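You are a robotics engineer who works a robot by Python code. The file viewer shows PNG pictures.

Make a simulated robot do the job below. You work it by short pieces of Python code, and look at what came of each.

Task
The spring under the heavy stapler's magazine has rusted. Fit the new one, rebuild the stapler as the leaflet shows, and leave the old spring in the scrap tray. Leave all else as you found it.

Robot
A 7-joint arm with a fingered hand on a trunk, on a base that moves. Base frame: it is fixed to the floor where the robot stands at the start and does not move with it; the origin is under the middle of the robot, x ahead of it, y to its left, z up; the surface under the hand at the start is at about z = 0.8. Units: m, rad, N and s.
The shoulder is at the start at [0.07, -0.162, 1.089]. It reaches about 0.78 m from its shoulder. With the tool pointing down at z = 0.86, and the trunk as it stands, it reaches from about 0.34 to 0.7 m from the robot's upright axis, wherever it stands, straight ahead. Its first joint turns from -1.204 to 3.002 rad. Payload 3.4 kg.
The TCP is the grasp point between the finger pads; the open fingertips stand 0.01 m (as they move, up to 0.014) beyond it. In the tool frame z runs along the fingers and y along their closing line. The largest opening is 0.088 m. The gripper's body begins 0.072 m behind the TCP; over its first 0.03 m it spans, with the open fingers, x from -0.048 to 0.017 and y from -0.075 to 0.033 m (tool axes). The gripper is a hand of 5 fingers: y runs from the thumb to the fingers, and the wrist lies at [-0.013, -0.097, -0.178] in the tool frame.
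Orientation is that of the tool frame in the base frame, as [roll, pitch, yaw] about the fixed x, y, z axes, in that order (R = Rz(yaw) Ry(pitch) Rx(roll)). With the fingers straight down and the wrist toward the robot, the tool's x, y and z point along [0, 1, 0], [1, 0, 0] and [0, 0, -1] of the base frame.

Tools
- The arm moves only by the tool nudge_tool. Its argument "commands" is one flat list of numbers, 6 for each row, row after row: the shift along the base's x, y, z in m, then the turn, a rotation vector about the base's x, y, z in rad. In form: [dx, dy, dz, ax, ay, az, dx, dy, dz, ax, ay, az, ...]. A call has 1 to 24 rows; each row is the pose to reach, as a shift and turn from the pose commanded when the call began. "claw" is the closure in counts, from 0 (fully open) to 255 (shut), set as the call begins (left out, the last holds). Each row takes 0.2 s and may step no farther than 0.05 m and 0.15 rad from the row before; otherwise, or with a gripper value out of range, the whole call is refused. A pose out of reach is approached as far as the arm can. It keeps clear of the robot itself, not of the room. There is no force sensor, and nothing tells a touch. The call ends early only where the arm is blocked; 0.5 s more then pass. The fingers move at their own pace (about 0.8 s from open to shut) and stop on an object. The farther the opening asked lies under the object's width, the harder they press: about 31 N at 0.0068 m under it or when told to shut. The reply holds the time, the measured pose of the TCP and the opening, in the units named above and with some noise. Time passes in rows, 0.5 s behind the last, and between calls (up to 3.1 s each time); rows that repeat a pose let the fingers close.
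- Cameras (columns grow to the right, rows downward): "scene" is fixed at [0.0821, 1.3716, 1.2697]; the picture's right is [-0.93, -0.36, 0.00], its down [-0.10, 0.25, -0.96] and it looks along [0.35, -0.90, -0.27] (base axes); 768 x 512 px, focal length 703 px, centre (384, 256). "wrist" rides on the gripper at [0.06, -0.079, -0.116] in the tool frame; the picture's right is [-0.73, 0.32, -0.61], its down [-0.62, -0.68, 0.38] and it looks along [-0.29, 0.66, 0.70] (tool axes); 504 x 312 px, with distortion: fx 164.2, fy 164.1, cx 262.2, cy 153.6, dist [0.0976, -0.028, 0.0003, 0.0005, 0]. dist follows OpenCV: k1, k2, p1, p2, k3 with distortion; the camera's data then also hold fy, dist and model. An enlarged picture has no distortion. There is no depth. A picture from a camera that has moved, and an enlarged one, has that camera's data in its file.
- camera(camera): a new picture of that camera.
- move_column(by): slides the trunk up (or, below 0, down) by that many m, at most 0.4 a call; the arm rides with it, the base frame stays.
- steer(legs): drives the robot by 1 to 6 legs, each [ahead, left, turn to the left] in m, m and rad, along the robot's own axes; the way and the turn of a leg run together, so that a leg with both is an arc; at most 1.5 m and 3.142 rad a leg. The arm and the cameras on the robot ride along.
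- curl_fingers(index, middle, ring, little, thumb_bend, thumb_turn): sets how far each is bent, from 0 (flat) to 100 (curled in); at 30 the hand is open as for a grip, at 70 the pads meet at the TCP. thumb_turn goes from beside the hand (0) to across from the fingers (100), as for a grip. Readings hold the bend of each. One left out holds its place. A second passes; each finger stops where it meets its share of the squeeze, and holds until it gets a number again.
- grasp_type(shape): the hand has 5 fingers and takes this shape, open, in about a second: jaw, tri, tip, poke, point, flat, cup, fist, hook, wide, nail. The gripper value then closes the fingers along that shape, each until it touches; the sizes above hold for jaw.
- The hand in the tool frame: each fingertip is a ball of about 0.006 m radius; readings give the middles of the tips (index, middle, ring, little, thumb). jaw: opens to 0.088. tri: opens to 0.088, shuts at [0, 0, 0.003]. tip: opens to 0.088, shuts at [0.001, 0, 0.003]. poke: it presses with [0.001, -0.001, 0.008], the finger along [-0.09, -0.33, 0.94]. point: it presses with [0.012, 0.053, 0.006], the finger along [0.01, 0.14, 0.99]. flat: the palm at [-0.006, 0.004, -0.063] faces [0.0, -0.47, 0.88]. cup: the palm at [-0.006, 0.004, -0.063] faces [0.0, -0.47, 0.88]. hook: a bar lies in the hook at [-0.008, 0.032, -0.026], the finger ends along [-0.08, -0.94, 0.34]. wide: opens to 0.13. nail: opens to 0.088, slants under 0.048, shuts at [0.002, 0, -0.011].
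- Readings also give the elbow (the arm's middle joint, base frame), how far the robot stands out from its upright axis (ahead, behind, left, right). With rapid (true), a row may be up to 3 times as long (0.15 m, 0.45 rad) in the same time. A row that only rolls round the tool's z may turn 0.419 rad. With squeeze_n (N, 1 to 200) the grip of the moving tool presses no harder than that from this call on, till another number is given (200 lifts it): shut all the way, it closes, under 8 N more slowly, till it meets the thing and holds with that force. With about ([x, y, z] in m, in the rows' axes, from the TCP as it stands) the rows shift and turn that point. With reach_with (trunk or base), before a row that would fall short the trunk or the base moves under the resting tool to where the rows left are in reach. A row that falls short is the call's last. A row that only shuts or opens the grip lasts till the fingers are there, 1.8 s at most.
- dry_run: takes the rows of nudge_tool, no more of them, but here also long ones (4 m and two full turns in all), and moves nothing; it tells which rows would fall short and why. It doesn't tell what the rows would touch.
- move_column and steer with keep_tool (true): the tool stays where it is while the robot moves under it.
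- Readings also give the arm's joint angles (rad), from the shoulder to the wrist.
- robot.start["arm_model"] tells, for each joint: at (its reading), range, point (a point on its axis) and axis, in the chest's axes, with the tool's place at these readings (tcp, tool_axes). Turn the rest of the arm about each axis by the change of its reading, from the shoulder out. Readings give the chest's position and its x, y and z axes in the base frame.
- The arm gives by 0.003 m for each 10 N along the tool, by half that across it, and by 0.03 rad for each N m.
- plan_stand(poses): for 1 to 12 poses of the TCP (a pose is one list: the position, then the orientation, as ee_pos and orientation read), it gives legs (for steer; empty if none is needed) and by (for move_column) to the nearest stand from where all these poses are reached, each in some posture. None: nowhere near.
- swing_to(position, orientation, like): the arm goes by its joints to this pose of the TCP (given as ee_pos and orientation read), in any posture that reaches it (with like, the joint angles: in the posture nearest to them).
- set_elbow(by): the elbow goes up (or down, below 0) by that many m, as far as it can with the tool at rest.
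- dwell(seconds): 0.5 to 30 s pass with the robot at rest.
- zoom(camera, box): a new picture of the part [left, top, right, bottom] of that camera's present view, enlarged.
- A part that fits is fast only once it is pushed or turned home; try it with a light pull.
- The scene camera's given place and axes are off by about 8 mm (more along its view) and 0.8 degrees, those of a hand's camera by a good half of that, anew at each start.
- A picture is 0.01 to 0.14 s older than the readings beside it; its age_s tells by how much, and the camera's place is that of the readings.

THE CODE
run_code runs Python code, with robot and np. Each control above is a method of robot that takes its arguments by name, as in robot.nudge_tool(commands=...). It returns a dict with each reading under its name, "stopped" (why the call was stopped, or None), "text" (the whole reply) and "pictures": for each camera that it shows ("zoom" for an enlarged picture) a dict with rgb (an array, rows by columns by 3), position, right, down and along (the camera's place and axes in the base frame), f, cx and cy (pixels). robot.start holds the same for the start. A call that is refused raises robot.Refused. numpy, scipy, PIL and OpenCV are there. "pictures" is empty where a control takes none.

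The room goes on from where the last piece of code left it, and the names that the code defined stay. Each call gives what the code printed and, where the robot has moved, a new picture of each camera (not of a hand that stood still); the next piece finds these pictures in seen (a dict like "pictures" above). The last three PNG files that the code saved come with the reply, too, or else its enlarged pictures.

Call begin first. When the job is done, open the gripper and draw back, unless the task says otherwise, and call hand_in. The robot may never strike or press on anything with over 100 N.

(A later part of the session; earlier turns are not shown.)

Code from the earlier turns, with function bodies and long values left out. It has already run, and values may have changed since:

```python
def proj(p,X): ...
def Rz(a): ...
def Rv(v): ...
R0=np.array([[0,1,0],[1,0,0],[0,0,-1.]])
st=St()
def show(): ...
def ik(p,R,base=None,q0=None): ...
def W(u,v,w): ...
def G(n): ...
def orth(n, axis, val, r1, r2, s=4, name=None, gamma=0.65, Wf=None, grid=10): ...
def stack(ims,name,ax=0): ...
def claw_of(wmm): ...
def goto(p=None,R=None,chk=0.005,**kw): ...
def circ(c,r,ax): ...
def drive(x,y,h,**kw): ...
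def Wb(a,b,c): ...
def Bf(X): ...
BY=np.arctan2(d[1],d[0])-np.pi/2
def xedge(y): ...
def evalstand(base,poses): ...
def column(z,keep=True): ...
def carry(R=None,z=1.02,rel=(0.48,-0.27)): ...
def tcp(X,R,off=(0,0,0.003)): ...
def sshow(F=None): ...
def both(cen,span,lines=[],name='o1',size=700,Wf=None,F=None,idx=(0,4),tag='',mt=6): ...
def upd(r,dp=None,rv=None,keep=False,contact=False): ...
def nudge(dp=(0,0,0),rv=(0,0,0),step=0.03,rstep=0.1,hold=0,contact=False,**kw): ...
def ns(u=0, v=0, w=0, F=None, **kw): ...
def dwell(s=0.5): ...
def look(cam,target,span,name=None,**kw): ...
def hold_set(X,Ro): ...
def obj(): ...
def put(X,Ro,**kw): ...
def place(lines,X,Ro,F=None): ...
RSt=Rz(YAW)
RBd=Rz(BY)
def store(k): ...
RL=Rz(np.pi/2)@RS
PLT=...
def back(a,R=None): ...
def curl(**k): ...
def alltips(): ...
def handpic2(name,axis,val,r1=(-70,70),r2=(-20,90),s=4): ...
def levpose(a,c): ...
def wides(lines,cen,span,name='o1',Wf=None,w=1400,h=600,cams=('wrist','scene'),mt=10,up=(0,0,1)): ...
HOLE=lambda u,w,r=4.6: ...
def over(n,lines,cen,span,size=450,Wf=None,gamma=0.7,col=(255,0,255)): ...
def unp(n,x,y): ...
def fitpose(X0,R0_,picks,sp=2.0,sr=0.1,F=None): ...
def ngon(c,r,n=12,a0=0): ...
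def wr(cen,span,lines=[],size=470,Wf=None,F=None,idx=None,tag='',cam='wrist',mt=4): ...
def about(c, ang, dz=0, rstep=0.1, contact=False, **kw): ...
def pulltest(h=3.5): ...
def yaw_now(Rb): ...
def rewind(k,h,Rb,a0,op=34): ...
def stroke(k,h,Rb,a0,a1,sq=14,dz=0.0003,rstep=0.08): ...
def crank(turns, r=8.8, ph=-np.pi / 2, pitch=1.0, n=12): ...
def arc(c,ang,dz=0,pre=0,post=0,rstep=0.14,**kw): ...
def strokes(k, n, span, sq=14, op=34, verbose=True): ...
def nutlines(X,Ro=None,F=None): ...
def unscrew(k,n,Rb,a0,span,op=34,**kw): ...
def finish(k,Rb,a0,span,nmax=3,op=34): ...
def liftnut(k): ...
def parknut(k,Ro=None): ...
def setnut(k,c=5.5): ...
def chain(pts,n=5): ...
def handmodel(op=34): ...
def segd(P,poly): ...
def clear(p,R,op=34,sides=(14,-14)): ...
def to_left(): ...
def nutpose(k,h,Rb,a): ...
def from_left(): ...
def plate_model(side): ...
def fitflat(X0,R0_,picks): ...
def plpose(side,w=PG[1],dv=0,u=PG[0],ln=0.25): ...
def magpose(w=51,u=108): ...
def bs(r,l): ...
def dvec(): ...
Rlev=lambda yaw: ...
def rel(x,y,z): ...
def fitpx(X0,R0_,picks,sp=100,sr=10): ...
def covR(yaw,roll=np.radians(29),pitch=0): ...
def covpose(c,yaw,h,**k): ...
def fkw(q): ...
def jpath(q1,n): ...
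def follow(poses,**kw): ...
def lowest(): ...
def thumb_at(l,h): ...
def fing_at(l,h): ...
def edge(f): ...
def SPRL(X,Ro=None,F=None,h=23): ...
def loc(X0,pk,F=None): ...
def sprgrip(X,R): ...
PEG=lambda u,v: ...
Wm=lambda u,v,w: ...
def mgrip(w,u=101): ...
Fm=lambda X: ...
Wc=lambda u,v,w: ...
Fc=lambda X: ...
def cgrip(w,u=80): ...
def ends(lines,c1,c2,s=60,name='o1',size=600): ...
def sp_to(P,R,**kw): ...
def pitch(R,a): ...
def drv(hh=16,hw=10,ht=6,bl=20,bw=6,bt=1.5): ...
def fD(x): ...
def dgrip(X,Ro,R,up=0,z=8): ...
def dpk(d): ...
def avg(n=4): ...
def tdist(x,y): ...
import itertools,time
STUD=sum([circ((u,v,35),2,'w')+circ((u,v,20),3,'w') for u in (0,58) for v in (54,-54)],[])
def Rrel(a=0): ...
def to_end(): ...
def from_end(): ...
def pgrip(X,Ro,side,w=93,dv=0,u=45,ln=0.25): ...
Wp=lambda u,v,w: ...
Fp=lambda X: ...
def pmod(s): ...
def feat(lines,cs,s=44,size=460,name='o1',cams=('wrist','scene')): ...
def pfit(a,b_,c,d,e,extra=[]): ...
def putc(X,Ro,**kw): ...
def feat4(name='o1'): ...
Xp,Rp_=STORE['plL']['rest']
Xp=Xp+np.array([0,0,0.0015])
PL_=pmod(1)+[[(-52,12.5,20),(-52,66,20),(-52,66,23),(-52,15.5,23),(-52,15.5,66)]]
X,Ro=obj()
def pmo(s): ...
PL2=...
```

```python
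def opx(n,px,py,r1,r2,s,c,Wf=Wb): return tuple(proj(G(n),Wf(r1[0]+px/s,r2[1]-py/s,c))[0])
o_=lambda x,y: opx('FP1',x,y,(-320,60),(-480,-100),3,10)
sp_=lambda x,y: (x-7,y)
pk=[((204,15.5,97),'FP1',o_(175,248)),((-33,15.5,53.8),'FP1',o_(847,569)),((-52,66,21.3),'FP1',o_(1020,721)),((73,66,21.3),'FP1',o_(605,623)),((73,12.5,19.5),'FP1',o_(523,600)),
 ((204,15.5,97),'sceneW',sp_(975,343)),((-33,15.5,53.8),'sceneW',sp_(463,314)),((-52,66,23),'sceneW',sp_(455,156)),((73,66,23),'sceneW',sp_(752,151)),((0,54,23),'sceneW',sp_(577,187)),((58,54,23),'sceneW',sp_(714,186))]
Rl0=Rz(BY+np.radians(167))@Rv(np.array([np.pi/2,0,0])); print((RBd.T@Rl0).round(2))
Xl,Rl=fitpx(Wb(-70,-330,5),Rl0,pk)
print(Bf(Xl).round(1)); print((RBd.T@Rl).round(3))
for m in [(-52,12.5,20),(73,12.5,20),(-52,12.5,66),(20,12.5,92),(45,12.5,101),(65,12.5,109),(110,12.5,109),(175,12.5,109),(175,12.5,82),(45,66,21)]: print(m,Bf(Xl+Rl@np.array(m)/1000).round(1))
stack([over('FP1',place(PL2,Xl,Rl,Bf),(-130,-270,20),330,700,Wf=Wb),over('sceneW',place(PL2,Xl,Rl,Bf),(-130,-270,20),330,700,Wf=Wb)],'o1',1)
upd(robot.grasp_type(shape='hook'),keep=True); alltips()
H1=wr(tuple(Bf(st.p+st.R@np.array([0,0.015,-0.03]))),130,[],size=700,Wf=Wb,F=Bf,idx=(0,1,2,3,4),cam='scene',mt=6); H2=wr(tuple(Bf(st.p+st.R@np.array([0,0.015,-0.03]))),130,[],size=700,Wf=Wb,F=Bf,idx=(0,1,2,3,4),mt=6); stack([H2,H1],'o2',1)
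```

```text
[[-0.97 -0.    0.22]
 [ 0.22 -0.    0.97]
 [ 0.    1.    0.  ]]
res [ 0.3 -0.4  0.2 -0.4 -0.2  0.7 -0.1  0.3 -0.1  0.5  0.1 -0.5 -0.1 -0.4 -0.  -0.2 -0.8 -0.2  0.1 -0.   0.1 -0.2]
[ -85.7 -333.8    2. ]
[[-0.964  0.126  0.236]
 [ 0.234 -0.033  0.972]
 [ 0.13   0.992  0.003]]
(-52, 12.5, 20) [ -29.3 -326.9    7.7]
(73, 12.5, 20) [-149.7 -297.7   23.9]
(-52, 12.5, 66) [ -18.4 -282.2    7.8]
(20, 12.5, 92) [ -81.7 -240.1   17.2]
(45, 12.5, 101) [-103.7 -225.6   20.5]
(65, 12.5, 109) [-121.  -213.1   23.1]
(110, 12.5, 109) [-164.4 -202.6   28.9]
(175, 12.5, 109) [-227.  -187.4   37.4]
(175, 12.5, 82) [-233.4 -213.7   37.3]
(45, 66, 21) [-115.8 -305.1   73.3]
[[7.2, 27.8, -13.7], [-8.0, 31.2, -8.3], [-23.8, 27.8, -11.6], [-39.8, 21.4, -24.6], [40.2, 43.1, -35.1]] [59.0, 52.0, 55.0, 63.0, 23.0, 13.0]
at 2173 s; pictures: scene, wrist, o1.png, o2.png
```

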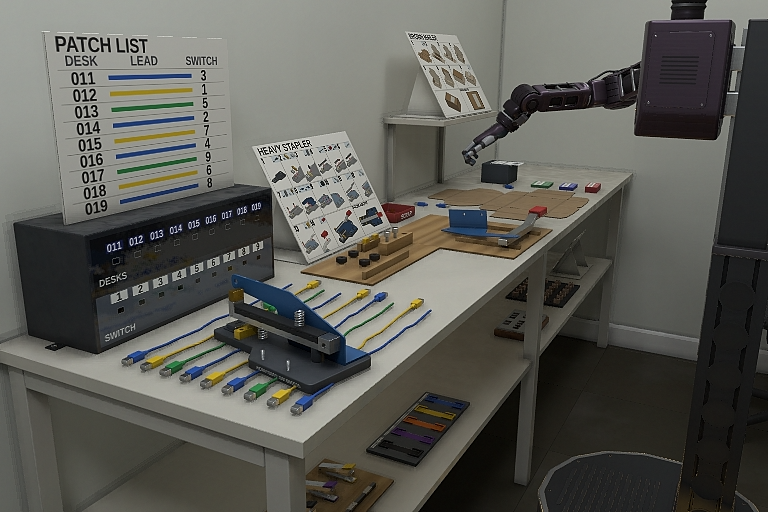

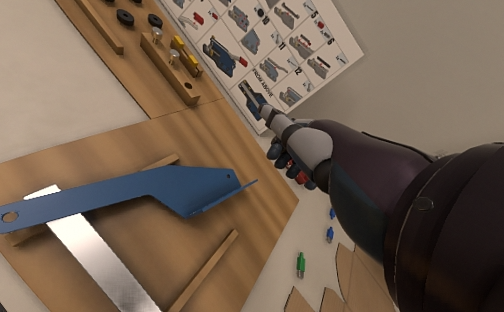

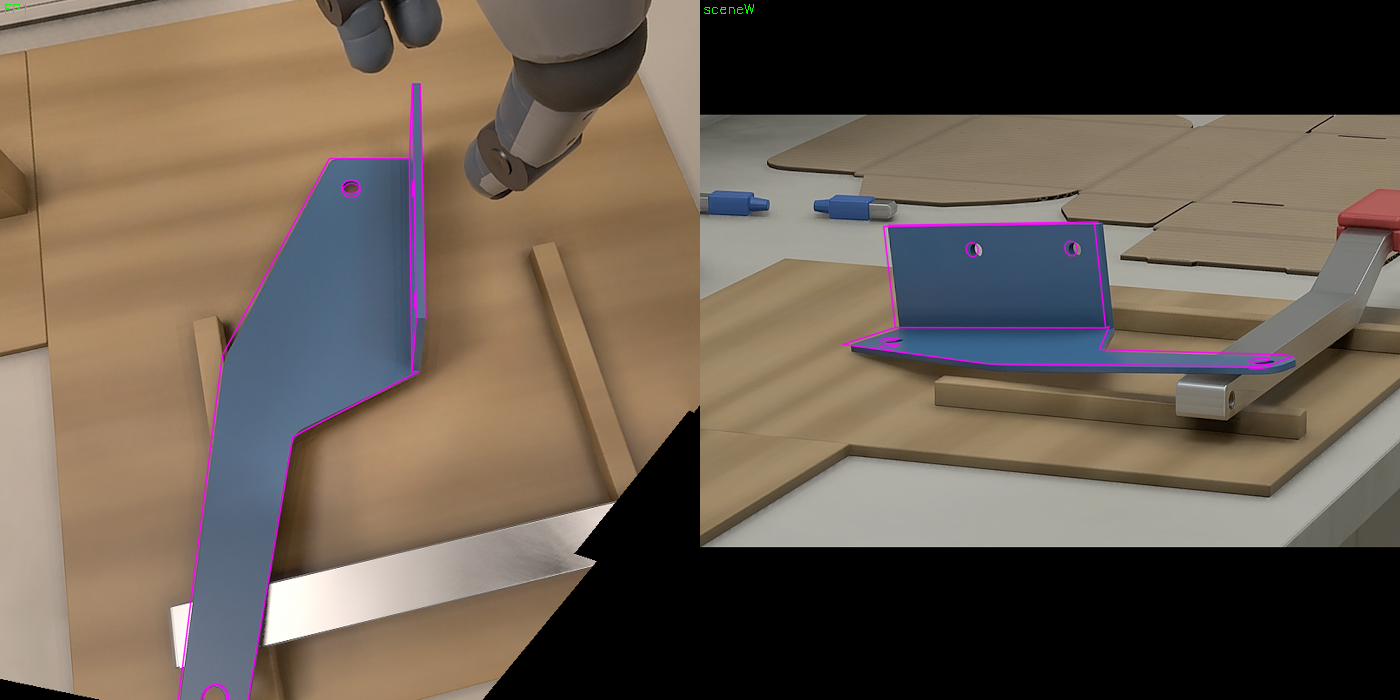

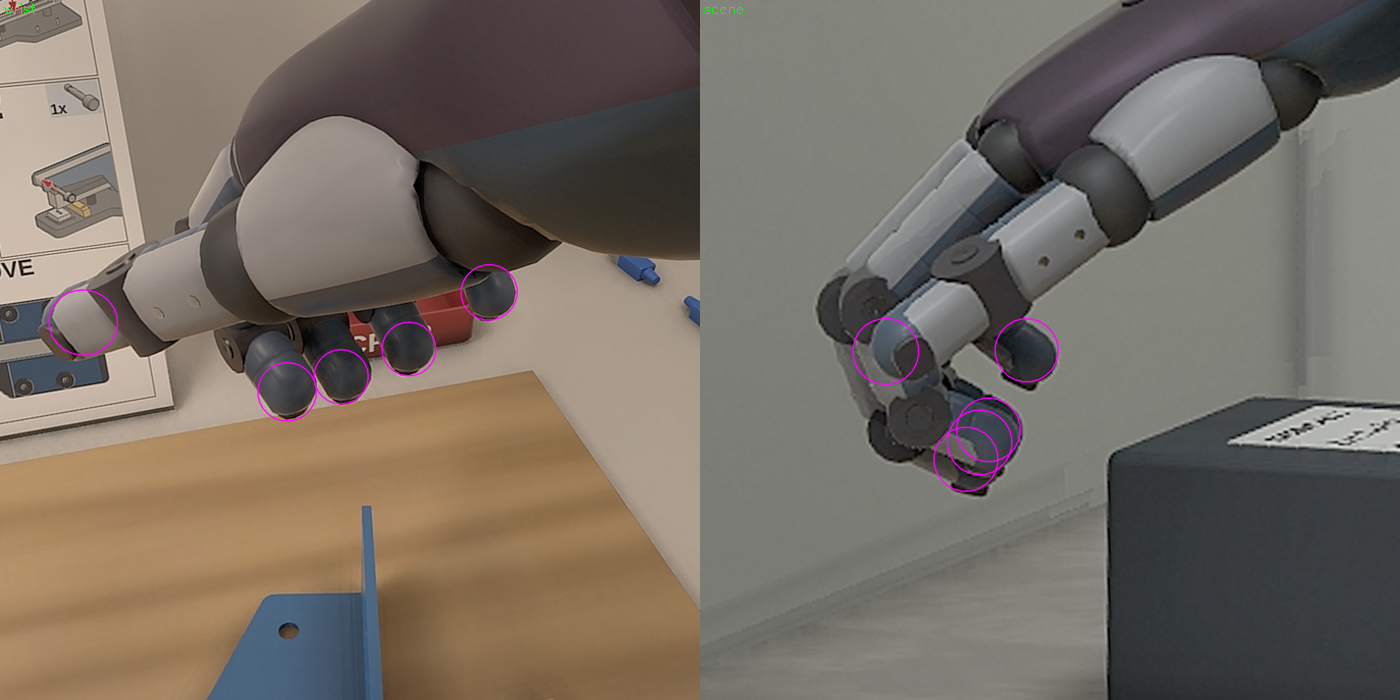

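```python
Wl=lambda u,v,w: Xl+Rl@np.array([u,v,w])/1000; Fl=lambda X: Rl.T@(np.array(X)-Xl)*1000
wd=Rl[:,2].copy(); wd[2]=0; wd/=np.linalg.norm(wd); ang=np.arctan2(wd[1],wd[0]); print(np.degrees(ang))
Rh=Rz(ang)@R0
P1=[(Wl(45,56,21.3),Rh),(Wl(110,0,105)+wd*0.0,Rh),(Wl(110,0,0)+np.array([0,0,0.09]),Rh)]
for b in [(-0.02,-0.2,-0.135,1.27),(-0.02,-0.3,-0.135,1.27),(-0.04,-0.38,-0.135,1.27),(-0.04,-0.38,-0.135,1.22)]: print(b,evalstand(b,P1))
Rup=Rz(ang+np.pi/2); Xup=Wl(10,12.5,20)+wd*0.025; Xup[2]=0.8078; Xup=Xup-Rup@np.array([0.010,0.0125,0.020])
pg=pgrip(Xup,Rup,1,86,u=45,ln=0.23); print(pg[0])
out=[]
for y,h,z in itertools.product((0.0,0.1,0.2,0.3),(-0.5,0,0.4,0.8),(1.28,1.38)):
    b=(round(xedge(y)-0.29,3),y,h,z); q=np.array([0.8,0.6,-1.15,1.1,0.1,-1.1,1.75]); q,e,m=ik(*pg,b,q); out.append((round(float(min(m,q[3]-0.35) if e<0.1 else -e),2),b,q.round(2)))
out.sort(key=lambda o:-o[0])
for o in out[:8]: print(o)
print([j['range'] for j in robot.start['arm_model']['joints']] if 'joints' in robot.start['arm_model'] else robot.start['arm_model'])
```

```text
68.44819408161125
(-0.02, -0.2, -0.135, 1.27) [0.43, 0.64, 0.54]
(-0.02, -0.3, -0.135, 1.27) [0.57, 0.69, 0.63]
(-0.04, -0.38, -0.135, 1.27) [0.61, 0.66, 0.62]
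(-0.04, -0.38, -0.135, 1.22) [0.58, 0.64, 0.59]
[ 0.4899 -0.4525  0.8761]
(0.54, (0.08, 0.1, 0.8, 1.28), array([-0.27,  1.52, -1.55,  1.05,  1.76, -0.57,  2.46]))
(0.32, (0.067, 0.0, 0.8, 1.38), array([-0.45,  1.22, -0.76,  1.  ,  1.14, -1.03,  2.68]))
(0.23, (0.08, 0.1, 0.4, 1.28), array([ 0.71,  1.45, -1.7 ,  1.18,  1.07, -1.18,  2.48]))
(0.22, (0.067, 0.0, 0.4, 1.38), array([ 0.73,  1.11, -1.86,  1.03,  1.11, -1.2 ,  2.71]))
(0.22, (0.08, 0.1, 0.4, 1.38), array([ 0.39,  1.05, -1.39,  0.57,  1.06, -1.02,  2.31]))
(0.19, (0.093, 0.2, 0.4, 1.28), array([ 0.32,  1.29, -1.31,  0.54,  1.23, -0.94,  2.  ]))
(0.15, (0.067, 0.0, 0.8, 1.28), array([ 0.11,  1.65, -1.61,  1.44,  1.35, -0.88,  2.85]))
(0.14, (0.067, 0.0, 0, 1.38), array([ 1.03,  0.61, -2.14,  0.79,  1.15, -1.28,  2.57]))
{'at': [1.49156, 1.14511, -1.05016, 1.54793, 1.29207, -1.41249, 0.34784], 'range': [[-1.15192, 2.96706], [-0.40143, 2.56563], [-2.56563, 2.56563], [0.03491, 2.51327], [-2.86234, 2.86234], [-1.41372, 1.41372], [-3.00197, 3.00197]], 'point': [[0.0693, -0.0927, 0.0003], [0.0693, -0.1592, 0.0004], [0.1074, -0.2436, -0.0024], [0.22, -0.4304, 0.0034], [0.301, -0.4283, 0.0383], [0.4494, -0.3683, 0.1151], [0.4826, -0.3684, 0.0712]], 'axis': [[0.0, -1.0, 0.0023], [-0.0785, -0.0022, -0.9969], [0.4116, -0.9108, -0.0304], [-0.3836, -0.2034, 0.9008], [0.8359, 0.3383, 0.4323], [0.272, -0.9393, 0.2091], [0.6026, -0.0032, -0.7981]], 'slides': [False, False, False, False, False, False, False], 'tcp': [0.5465, -0.3564, -0.0627], 'tool_axes': [[0.0001, 1.0, -0.004], [1.0, -0.0001, 0.001], [0.001, -0.004, -1.0]]}
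at 2173 s; pictures: none, as the robot has not moved
```

```python
upd(robot.grasp_type(shape='tri'),keep=True); nudge(claw=claw_of(18))
drive(-0.03,-0.32,-0.135); column(1.26)
def fgrip(up=0): return tcp(Wl(38,51,21.2)+np.array([0,0,up/1000]),Rh,(0,-0.0002,0.0025)),Rh
goto(*fgrip(110)); goto(*fgrip(25),step=0.02); goto(*fgrip(0),step=0.006,hold=2); sshow(Fl)
both((38,51,21),90,PL2,Wf=Wl,F=Fl,idx=(0,1,4),name='o2')
nudge(claw=claw_of(8),hold=2); nudge(claw=255,squeeze_n=20,hold=3); sshow(Fl)
hold_set(Xl,Rl)
nudge(wd*0.025+np.array([0,0,0.001]),step=0.002,hold=2,contact=True); print(st.dev@RBd*1000)
nudge((0,0,-0.001),contact=True); nudge(claw=claw_of(18),hold=3)
Xl=Xl+wd*0.025
nudge((0,0,0.06),step=0.012,hold=1)
wides(place(PL2,Xl,Rl,Bf),(-130,-230,25),360,Wf=Wb,h=650)
```

```text
tcp [38.1 53.3 20.8] idx [45.9 49.3 35.7] mid [31.  51.7 34.3] th [39.  49.7  5.6] w 16.3 q [ 0.97  0.56 -1.29  1.19  1.66 -0.89 -0.97]
tcp [38.1 53.3 20.8] idx [42.3 49.7 29. ] mid [29.2 52.4 28.3] th [39.6 54.2 16.6] w 6.4 q [ 0.97  0.57 -1.29  1.19  1.66 -0.89 -0.97]
[0.274 0.351 0.733]
at 2194 s; pictures: scene, wrist, o2.png, o1.png
```

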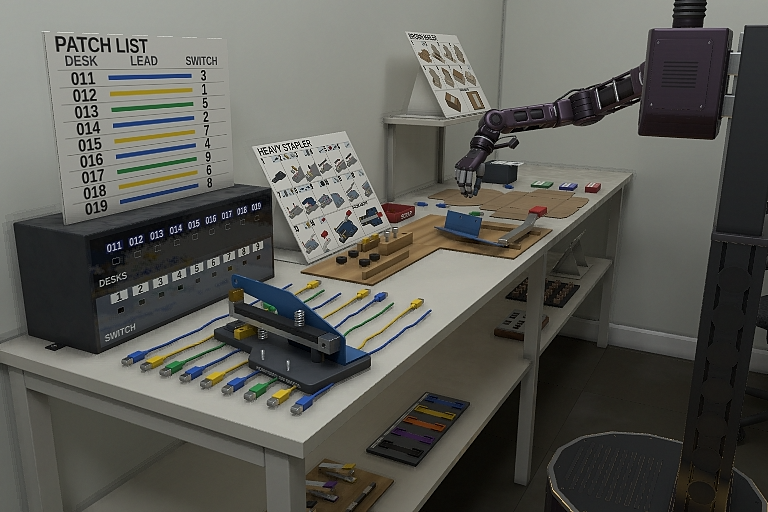

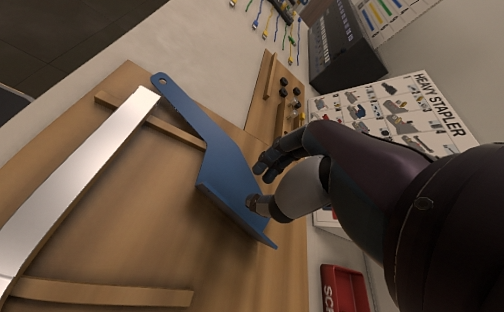

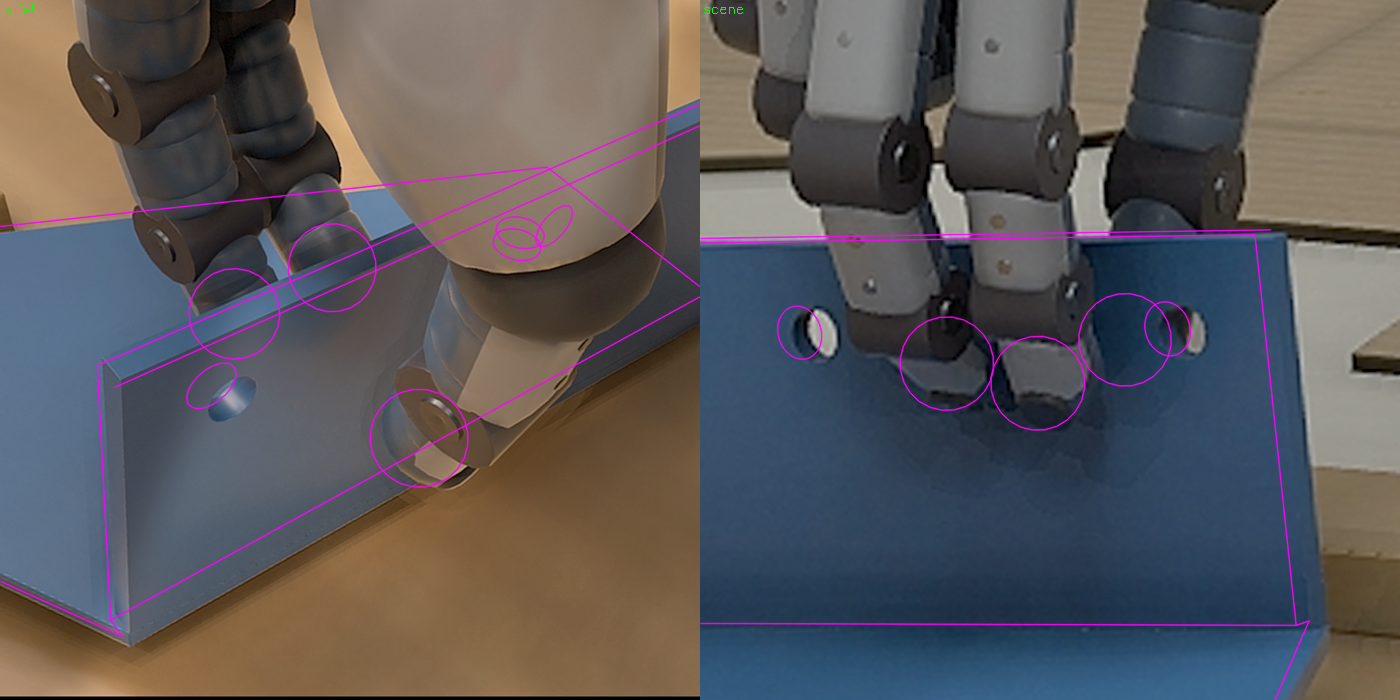

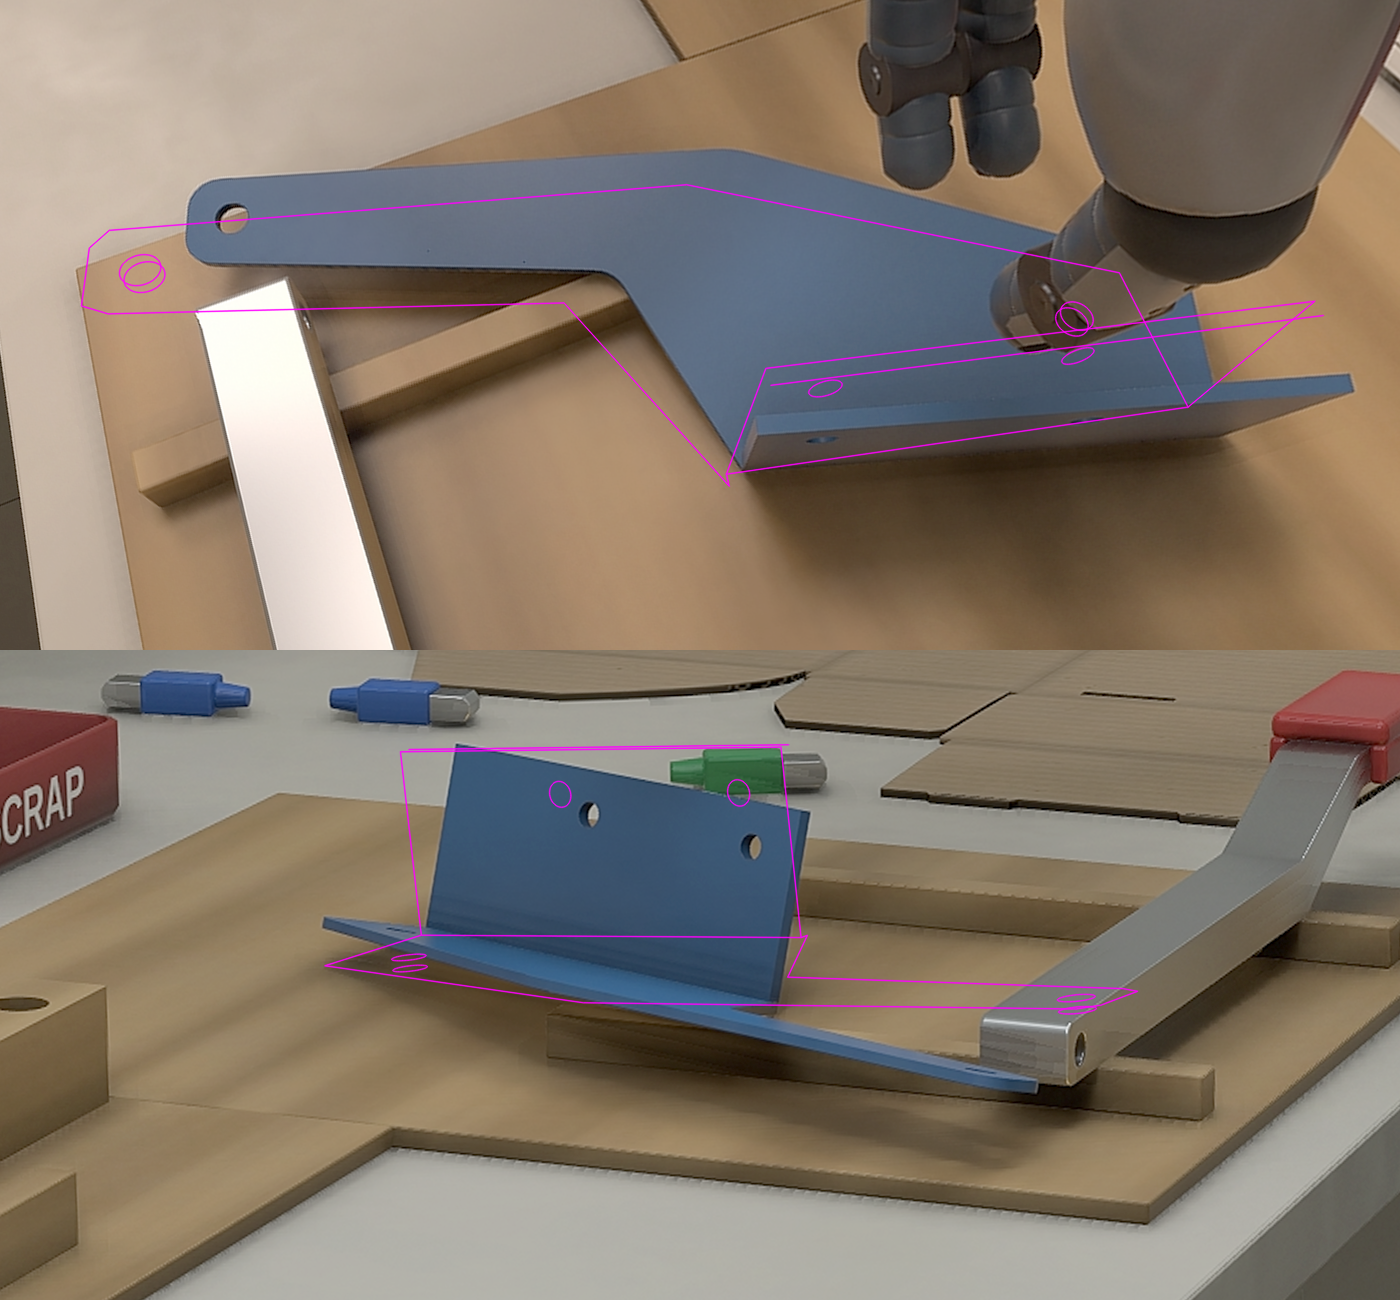

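```python
sp_=lambda x,y: (x-9,y)
pk=[((204,15.5,97),'wristW',(232,217)),((-52,66,23),'wristW',(1350,375)),((-52,66,19.3),'wristW',(1353,391)),((73,66,23),'wristW',(757,418)),((73,66,19.3),'wristW',(757,437)),((73,12.5,19.3),'wristW',(745,471)),
 ((204,15.5,97),'sceneW',sp_(980,421)),((-33,15.5,53.8),'sceneW',sp_(401,281)),((-52,66,23),'sceneW',sp_(456,95)),((73,66,23),'sceneW',sp_(802,162)),((0,54,23),'sceneW',sp_(589,164)),((58,54,23),'sceneW',sp_(751,197))]
Xl,Rl=fitpx(Xl,Rl,pk); print((RBd.T@Rl).round(3))
for m in [(-52,12.5,19.3),(73,12.5,19.3),(-52,12.5,66),(20,12.5,92),(45,12.5,101),(65,12.5,109),(90,12.5,109),(110,12.5,109),(175,12.5,109),(215,12.5,85),(45,66,21)]: print(m,Bf(Wl(*m)).round(1))
stack([over('wristW',place(PL2,Xl,Rl,Bf),(-130,-230,20),330,700,Wf=Wb),over('sceneW',place(PL2,Xl,Rl,Bf),(-130,-230,20),330,700,Wf=Wb)],'o1',1)
nudge((0,0,0.03))
upd(robot.grasp_type(shape='hook'),keep=True); alltips()
curl(ring=100,little=100); alltips()
c=tuple(Bf(st.p+st.R@np.array([0,0.015,-0.03])))
stack([wr(c,130,[],size=700,Wf=Wb,F=Bf,idx=(0,1,2,3,4),mt=6),wr(c,130,[],size=700,Wf=Wb,F=Bf,idx=(0,1,2,3,4),cam='scene',mt=6)],'o2',1)
```

```text
res [ 0.2  0.4 -0.1  0.   0.3  0.3 -0.4  0.1 -0.  -0.1 -1.   0.1 -0.2 -0.5 -0.7 -0.3 -0.4 -0.2 -0.3 -0.2 -0.4  0.1 -0.3  0. ]
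[[-0.935 -0.09   0.344]
 [ 0.355 -0.237  0.904]
 [-0.     0.967  0.253]]
(-52, 12.5, 19.3) [ -18.1 -309.2    7.2]
(73, 12.5, 19.3) [-135.  -264.8    7.1]
(-52, 12.5, 66) [  -2.1 -266.9   19. ]
(20, 12.5, 92) [ -60.5 -217.8   25.5]
(45, 12.5, 101) [ -80.7 -200.8   27.8]
(65, 12.5, 109) [ -96.7 -186.5   29.8]
(90, 12.5, 109) [-120.1 -177.6   29.8]
(110, 12.5, 109) [-138.8 -170.5   29.8]
(175, 12.5, 109) [-199.5 -147.4   29.8]
(215, 12.5, 85) [-245.2 -154.9   23.7]
(45, 66, 21) [-113.1 -285.8   59.3]
[[6.3, 29.0, -12.7], [-9.6, 33.9, -6.2], [-24.4, 28.1, -12.3], [-40.1, 19.9, -24.1], [40.8, 40.7, -34.9]] [58.0, 49.0, 55.0, 64.0, 75.0, 15.0]
[[7.2, 27.9, -14.2], [-9.5, 30.8, -9.1], [-22.5, -0.2, -25.5], [-35.6, -2.9, -37.1], [41.9, 41.2, -35.5]] [59.0, 52.0, 81.0, 84.0, 75.0, 13.0]
at 2197 s; pictures: scene, wrist, o1.png, o2.png
```

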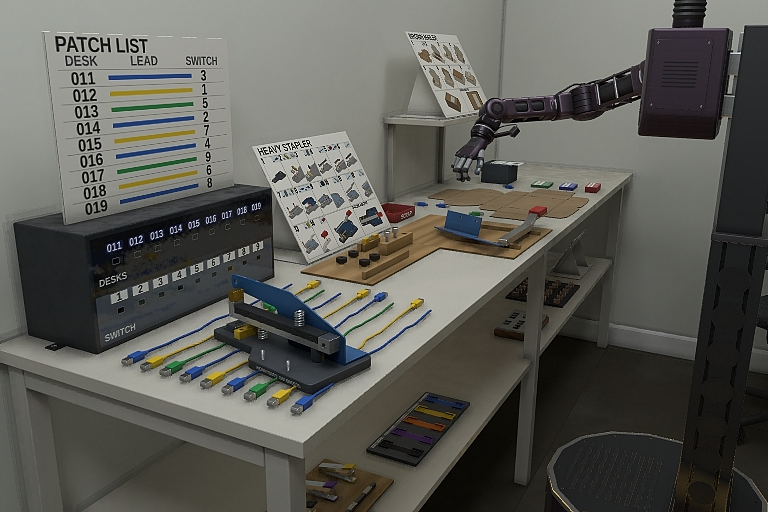

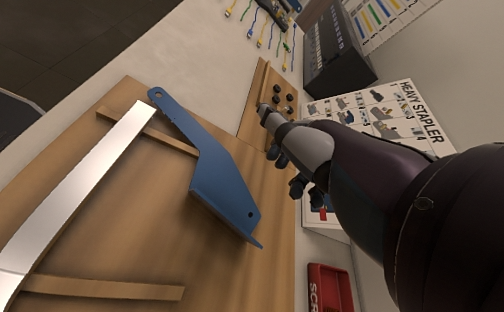

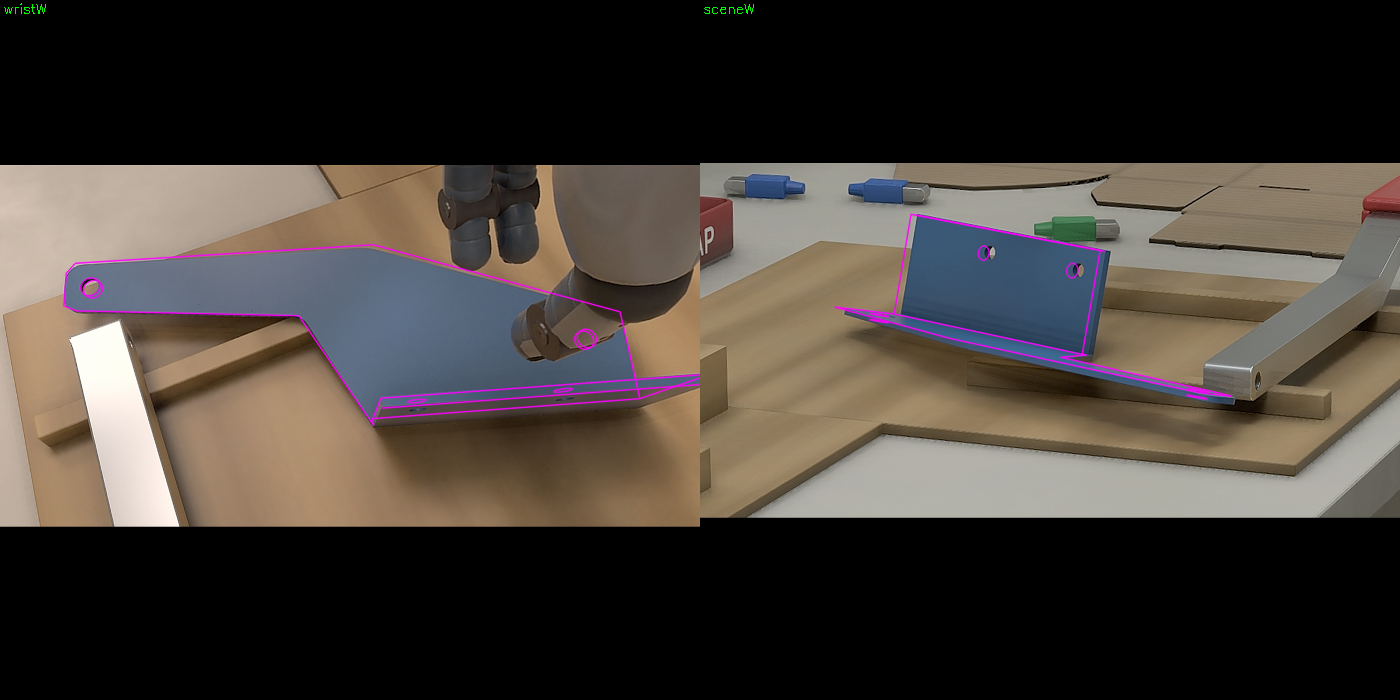

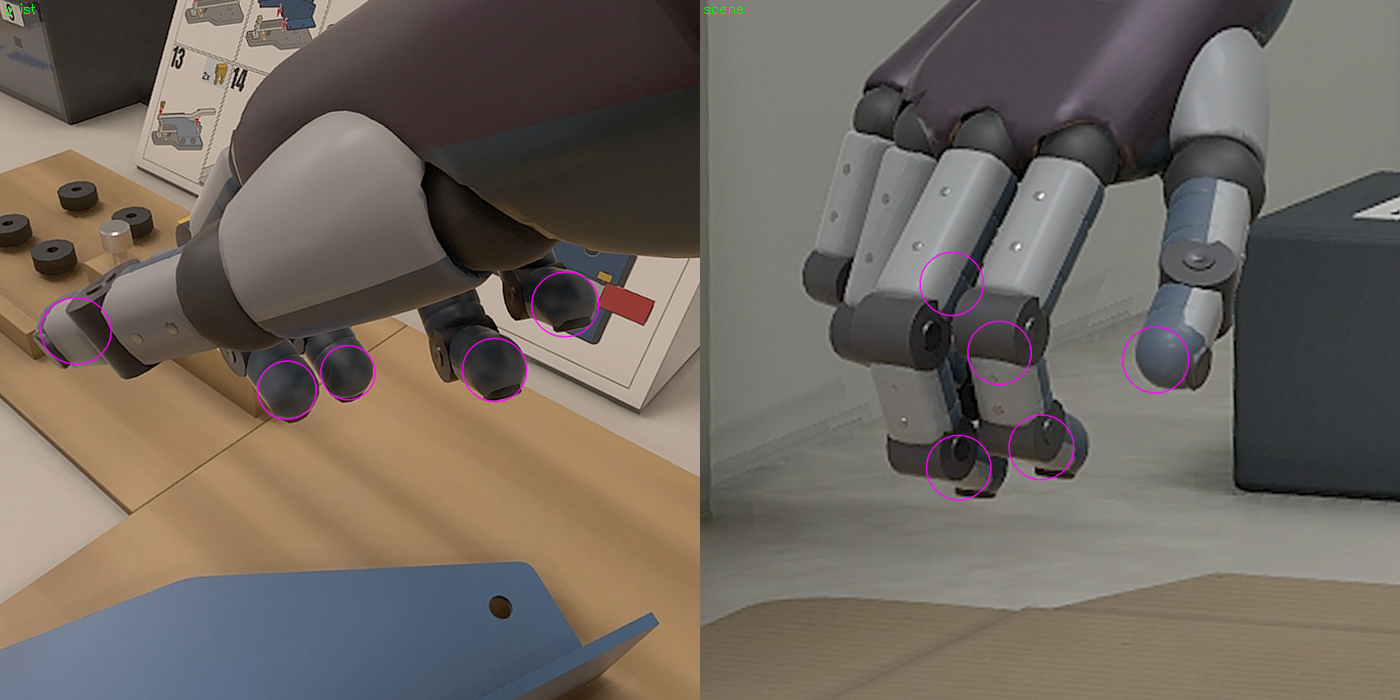

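```python
curl(middle=59,ring=100,little=100); curl(ring=100,little=100); alltips()
wd=Rl[:,2].copy(); wd[2]=0; wd/=np.linalg.norm(wd); ang=np.arctan2(wd[1],wd[0]); Rh=Rz(ang)@R0
t=np.array(st.r['fingertips']); HK=(t[0]+t[1])/2; print(HK*1000)
PV=Wl(86,12.5,19.3); ez=np.array([0,0,1.])
def hk(eh,z): return tcp(PV+wd*eh/1000+ez*z/1000,Rh,HK),Rh
goto(*hk(103,60),step=0.02); goto(*hk(103,9.5),step=0.008,hold=1); print(st.dev@RBd*1000)
goto(*hk(79,9.5),step=0.004,hold=1); print(st.dev@RBd*1000); sshow(Fl)
both((86,8,100),110,PL2,Wf=Wl,F=Fl,idx=(0,1,4))
```

```text
[[7.2, 27.9, -14.2], [-9.8, 18.0, 3.1], [-21.6, -7.2, -52.5], [-32.7, -7.4, -56.0], [41.9, 41.2, -35.5]] [59.0, 59.0, 100.0, 100.0, 75.0, 13.0]
[-1.3  22.95 -5.55]
[0.9602 0.8076 3.6606]
SHORT [1.6012 4.6306 5.4515] 0.0177162082572129
time_s: 2205.4
ee_pos: [0.4904, -0.3738, 0.8161]
orientation: [3.124, 0.005, 2.641]
grip_width: 0.028
shape: fingers
bend: [59.0, 48.0, 100.0, 100.0, 75.0, 13.0]
fingertips: [[0.0072, 0.0279, -0.0142], [-0.0112, 0.029, 0.0041], [-0.0216, -0.0072, -0.0525], [-0.0327, -0.0074, -0.056], [0.0419, 0.0412, -0.0355]]
joint angles: [0.935, 0.361, -1.428, 1.155, 1.419, -0.66, -0.593]
elbow: [0.2526, -0.606, 1.0863]
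joints allow a turn about the tool's z of: [1.571, -0.698]
trunk travel left (down, up): [-0.746, 0.194]
robot x, y, heading: [-0.028, -0.3218, -0.135]
stands out: [0.575, 0.261, 0.261, 0.315]
chest position: [-0.0278, -0.321, 1.2598]
chest axes: [[0.9909, -0.1343, 0.0006], [0.1343, 0.9909, 0.0004], [-0.0006, -0.0003, 1.0]]
Traceback (most recent call last):
  File "code274", line 7, in <module>
    goto(*hk(79,9.5),step=0.004,hold=1); print(st.dev@RBd*1000); sshow(Fl)
    ~~~~^^^^^^^^^^^^^^^^^^^^^^^^^^^^^^^
  File "code29", line 9, in goto
    print('SHORT',(st.p-p)*1000,er); print(r['text']); raise Short()
                                                       ^^^^^^^^^^^^^
Short
at 2205 s; pictures: scene, wrist
```

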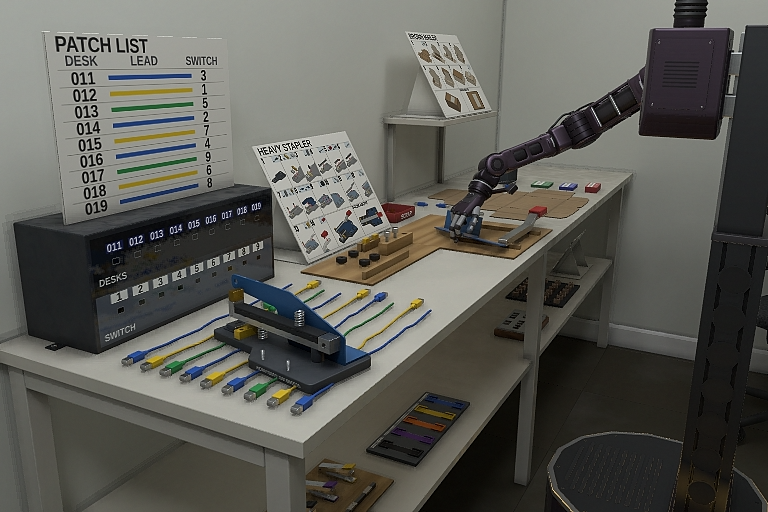

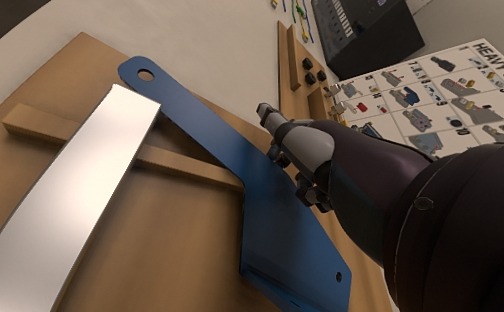

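```python
nudge(wd*0.004+ez*0.004,step=0.002); nudge(wd*0.02+ez*0.002,step=0.005); nudge(ez*0.05,step=0.015,hold=1); alltips()
upd(robot.grasp_type(shape='hook'),keep=True); curl(ring=100,little=100); curl(ring=100,little=100); dwell(1.0); alltips()
wides(place(PL2,Xl,Rl,Bf),(-120,-210,35),330,Wf=Wb,h=650)
```

```text
[[7.2, 27.9, -14.2], [-10.1, 18.0, 3.4], [-21.6, -7.2, -52.5], [-32.7, -7.4, -56.0], [41.9, 41.2, -35.5]] [59.0, 59.0, 100.0, 100.0, 75.0, 13.0]
[[7.2, 27.9, -14.2], [-7.9, 30.6, -8.1], [-20.6, -8.1, -53.5], [-31.3, -7.6, -56.4], [41.9, 41.2, -35.5]] [59.0, 53.0, 100.0, 100.0, 75.0, 13.0]
at 2214 s; pictures: scene, wrist, o1.png
```

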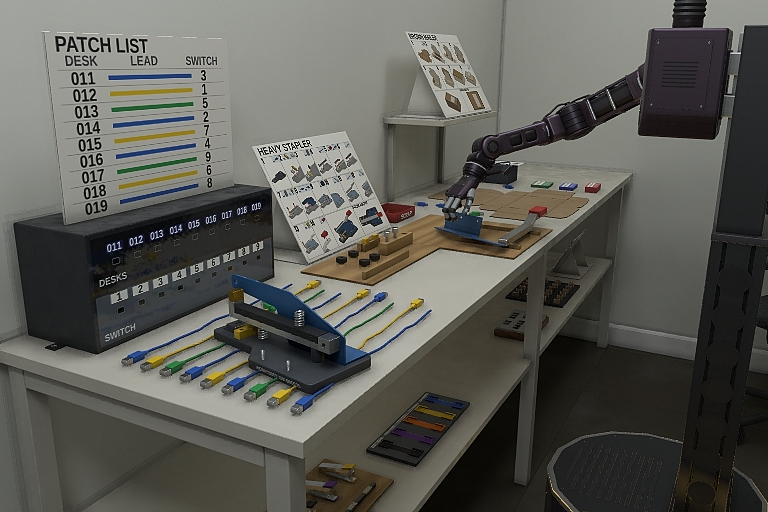

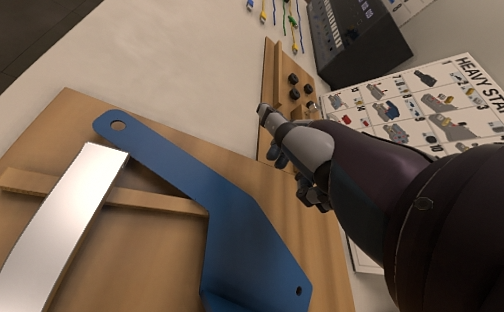

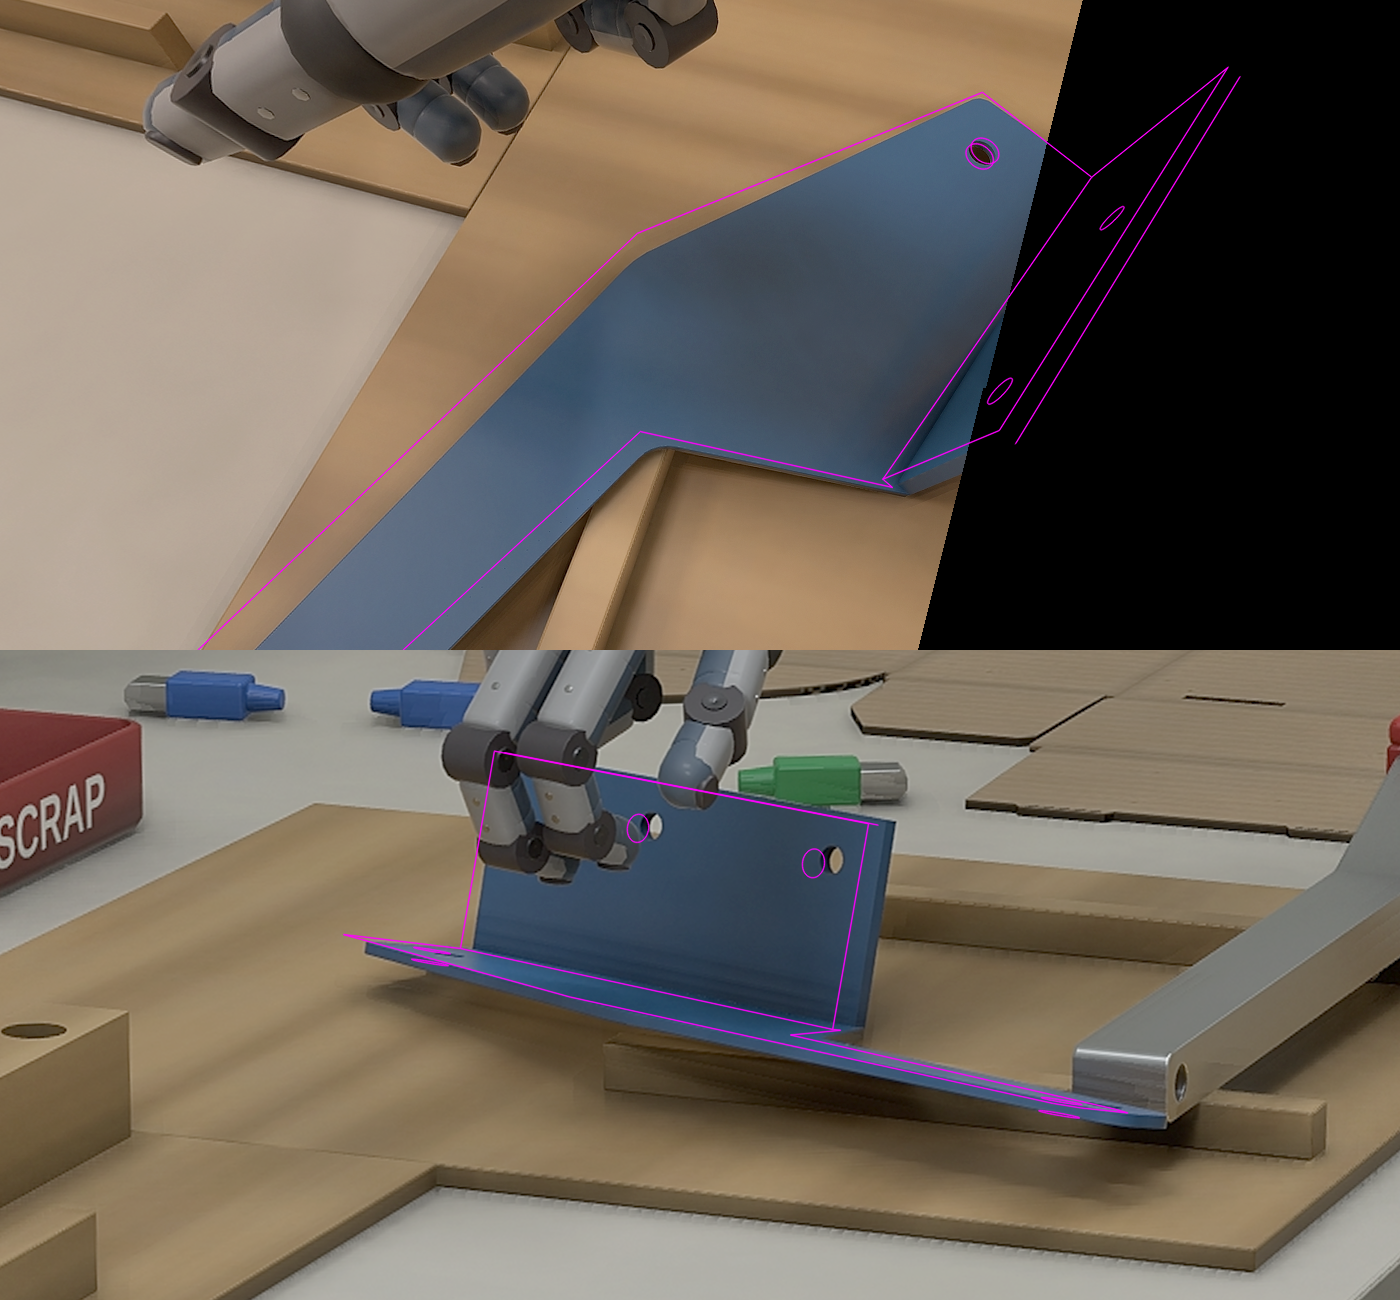

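```python
sp_=lambda x,y: (x-10,y)
pk=[((-33,15.5,53.8),'wristW',(982,153)),((73,12.5,19.3),'wristW',(905,496)),((65,15.5,108.5),'wristW',(637,257)),((-51,15.5,64.5),'wristW',(981,98)),
 ((204,15.5,97),'sceneW',sp_(1100,458)),((-33,15.5,53.8),'sceneW',sp_(446,304)),((73,66,23),'sceneW',sp_(883,170)),((0,54,23),'sceneW',sp_(650,176)),((58,54,23),'sceneW',sp_(832,211))]
Xl,Rl=fitpx(Xl,Rl,pk); print((RBd.T@Rl).round(3))
for m in [(-52,12.5,19.3),(73,12.5,19.3),(65,12.5,109),(90,12.5,109),(175,12.5,81.5),(190,12.5,83),(210,12.5,85)]: print(m,Bf(Wl(*m)).round(1))
V=look('wrist',Wb(-200,-175,25),0.16,'FP2',w=900,h=800,maxt=6,savef=False)
stack([over('FP2',place(PL2,Xl,Rl,Bf),(-200,-175,25),150,700,Wf=Wb),orth('FP2','w',37,(-270,-130),(-240,-100),s=5,Wf=Wb)],'o1',1)
```

```text
res [ 0.1 -0.2 -0.7  0.9  1.2 -0.4 -0.6  0.2  0.1  0.3 -0.1 -0.4  0.1 -0.2 -0.3 -0.4 -0.4 -0.4]
[[-0.946 -0.078  0.315]
 [ 0.324 -0.202  0.924]
 [-0.008  0.976  0.216]]
(-52, 12.5, 19.3) [ -18.2 -308.8    8.7]
(73, 12.5, 19.3) [-136.4 -268.2    7.7]
(65, 12.5, 109) [-100.6 -187.9   27.1]
(90, 12.5, 109) [-124.3 -179.8   26.9]
(175, 12.5, 81.5) [-213.3 -177.7   20.3]
(190, 12.5, 83) [-227.1 -171.4   20.5]
(210, 12.5, 85) [-245.3 -163.1   20.8]
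at 2214 s; pictures: o1.png
```

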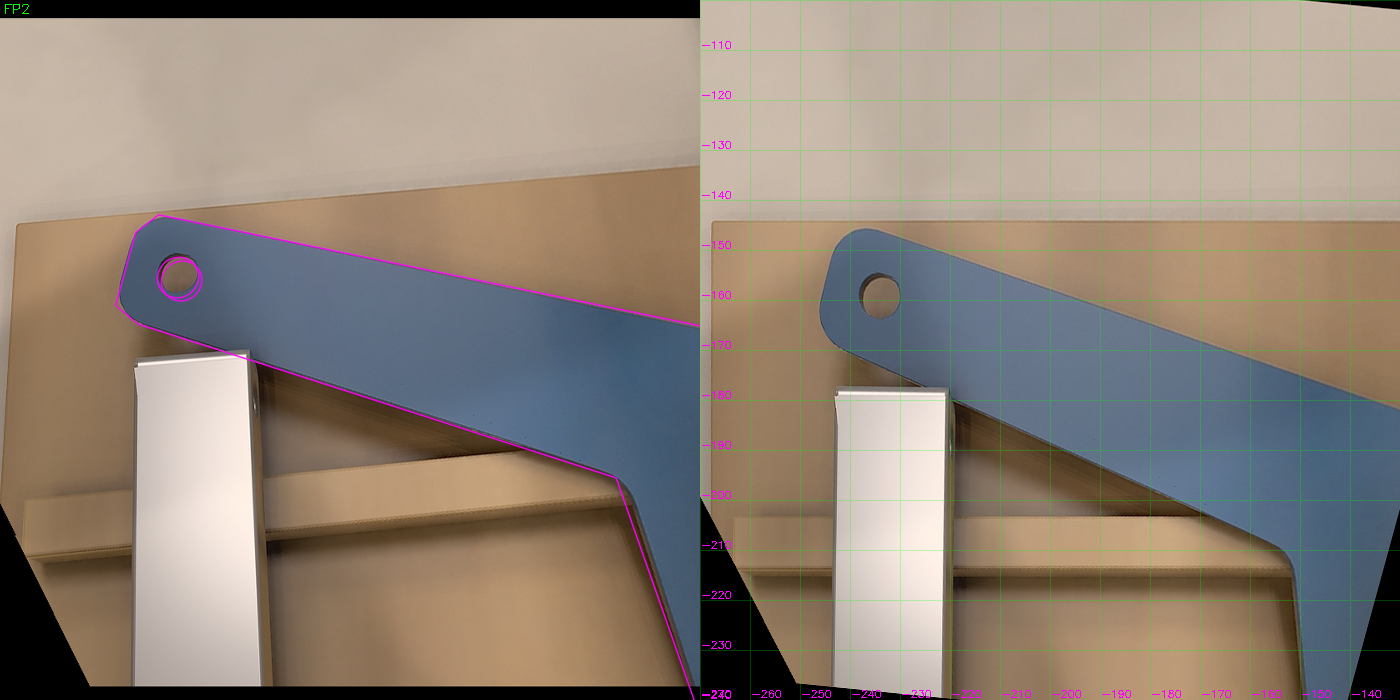

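```python
wd=Rl[:,2].copy(); wd[2]=0; wd/=np.linalg.norm(wd); ang=np.arctan2(wd[1],wd[0]); Rh=pitch(Rz(ang-0.2)@R0,-0.33)
t=np.array(st.r['fingertips']); HK=(t[0]+t[1])/2; PV=Wl(86,12.5,19.3); PV[2]=0.8078
for i in (0,1,2,3,4): d=Rh@(t[i]-HK)*1000; print(i,round(d@Rl[:,0],1),round(d@wd,1),round(d[2],1))
goto(*hk(103,55),step=0.02); goto(*hk(103,8.5),step=0.006,hold=1); print(st.dev@RBd*1000)
goto(*hk(90,8.5),step=0.004,hold=1); print(st.dev@RBd*1000); sshow(Fl)
both((86,8,100),110,PL2,Wf=Wl,F=Fl,idx=(0,1,4))
```

```text
0 8.2 0.3 0.4
1 -8.2 -0.3 -0.4
2 1.6 -37.7 46.6
3 -7.5 -39.0 52.8
4 44.5 21.2 9.3
[-0.179   0.2497 -0.9462]
[ 0.3194 -0.8577 -0.1968]
tcp [88.5 -2.5 77.9] idx [ 94.1   2.  109.2] mid [ 77.7   1.2 108.4] th [130.4   6.6 131.5] w 27.6 q [ 0.84  0.4  -1.47  1.43  0.45 -0.69  0.21]
at 2218 s; pictures: scene, wrist, o1.png
```

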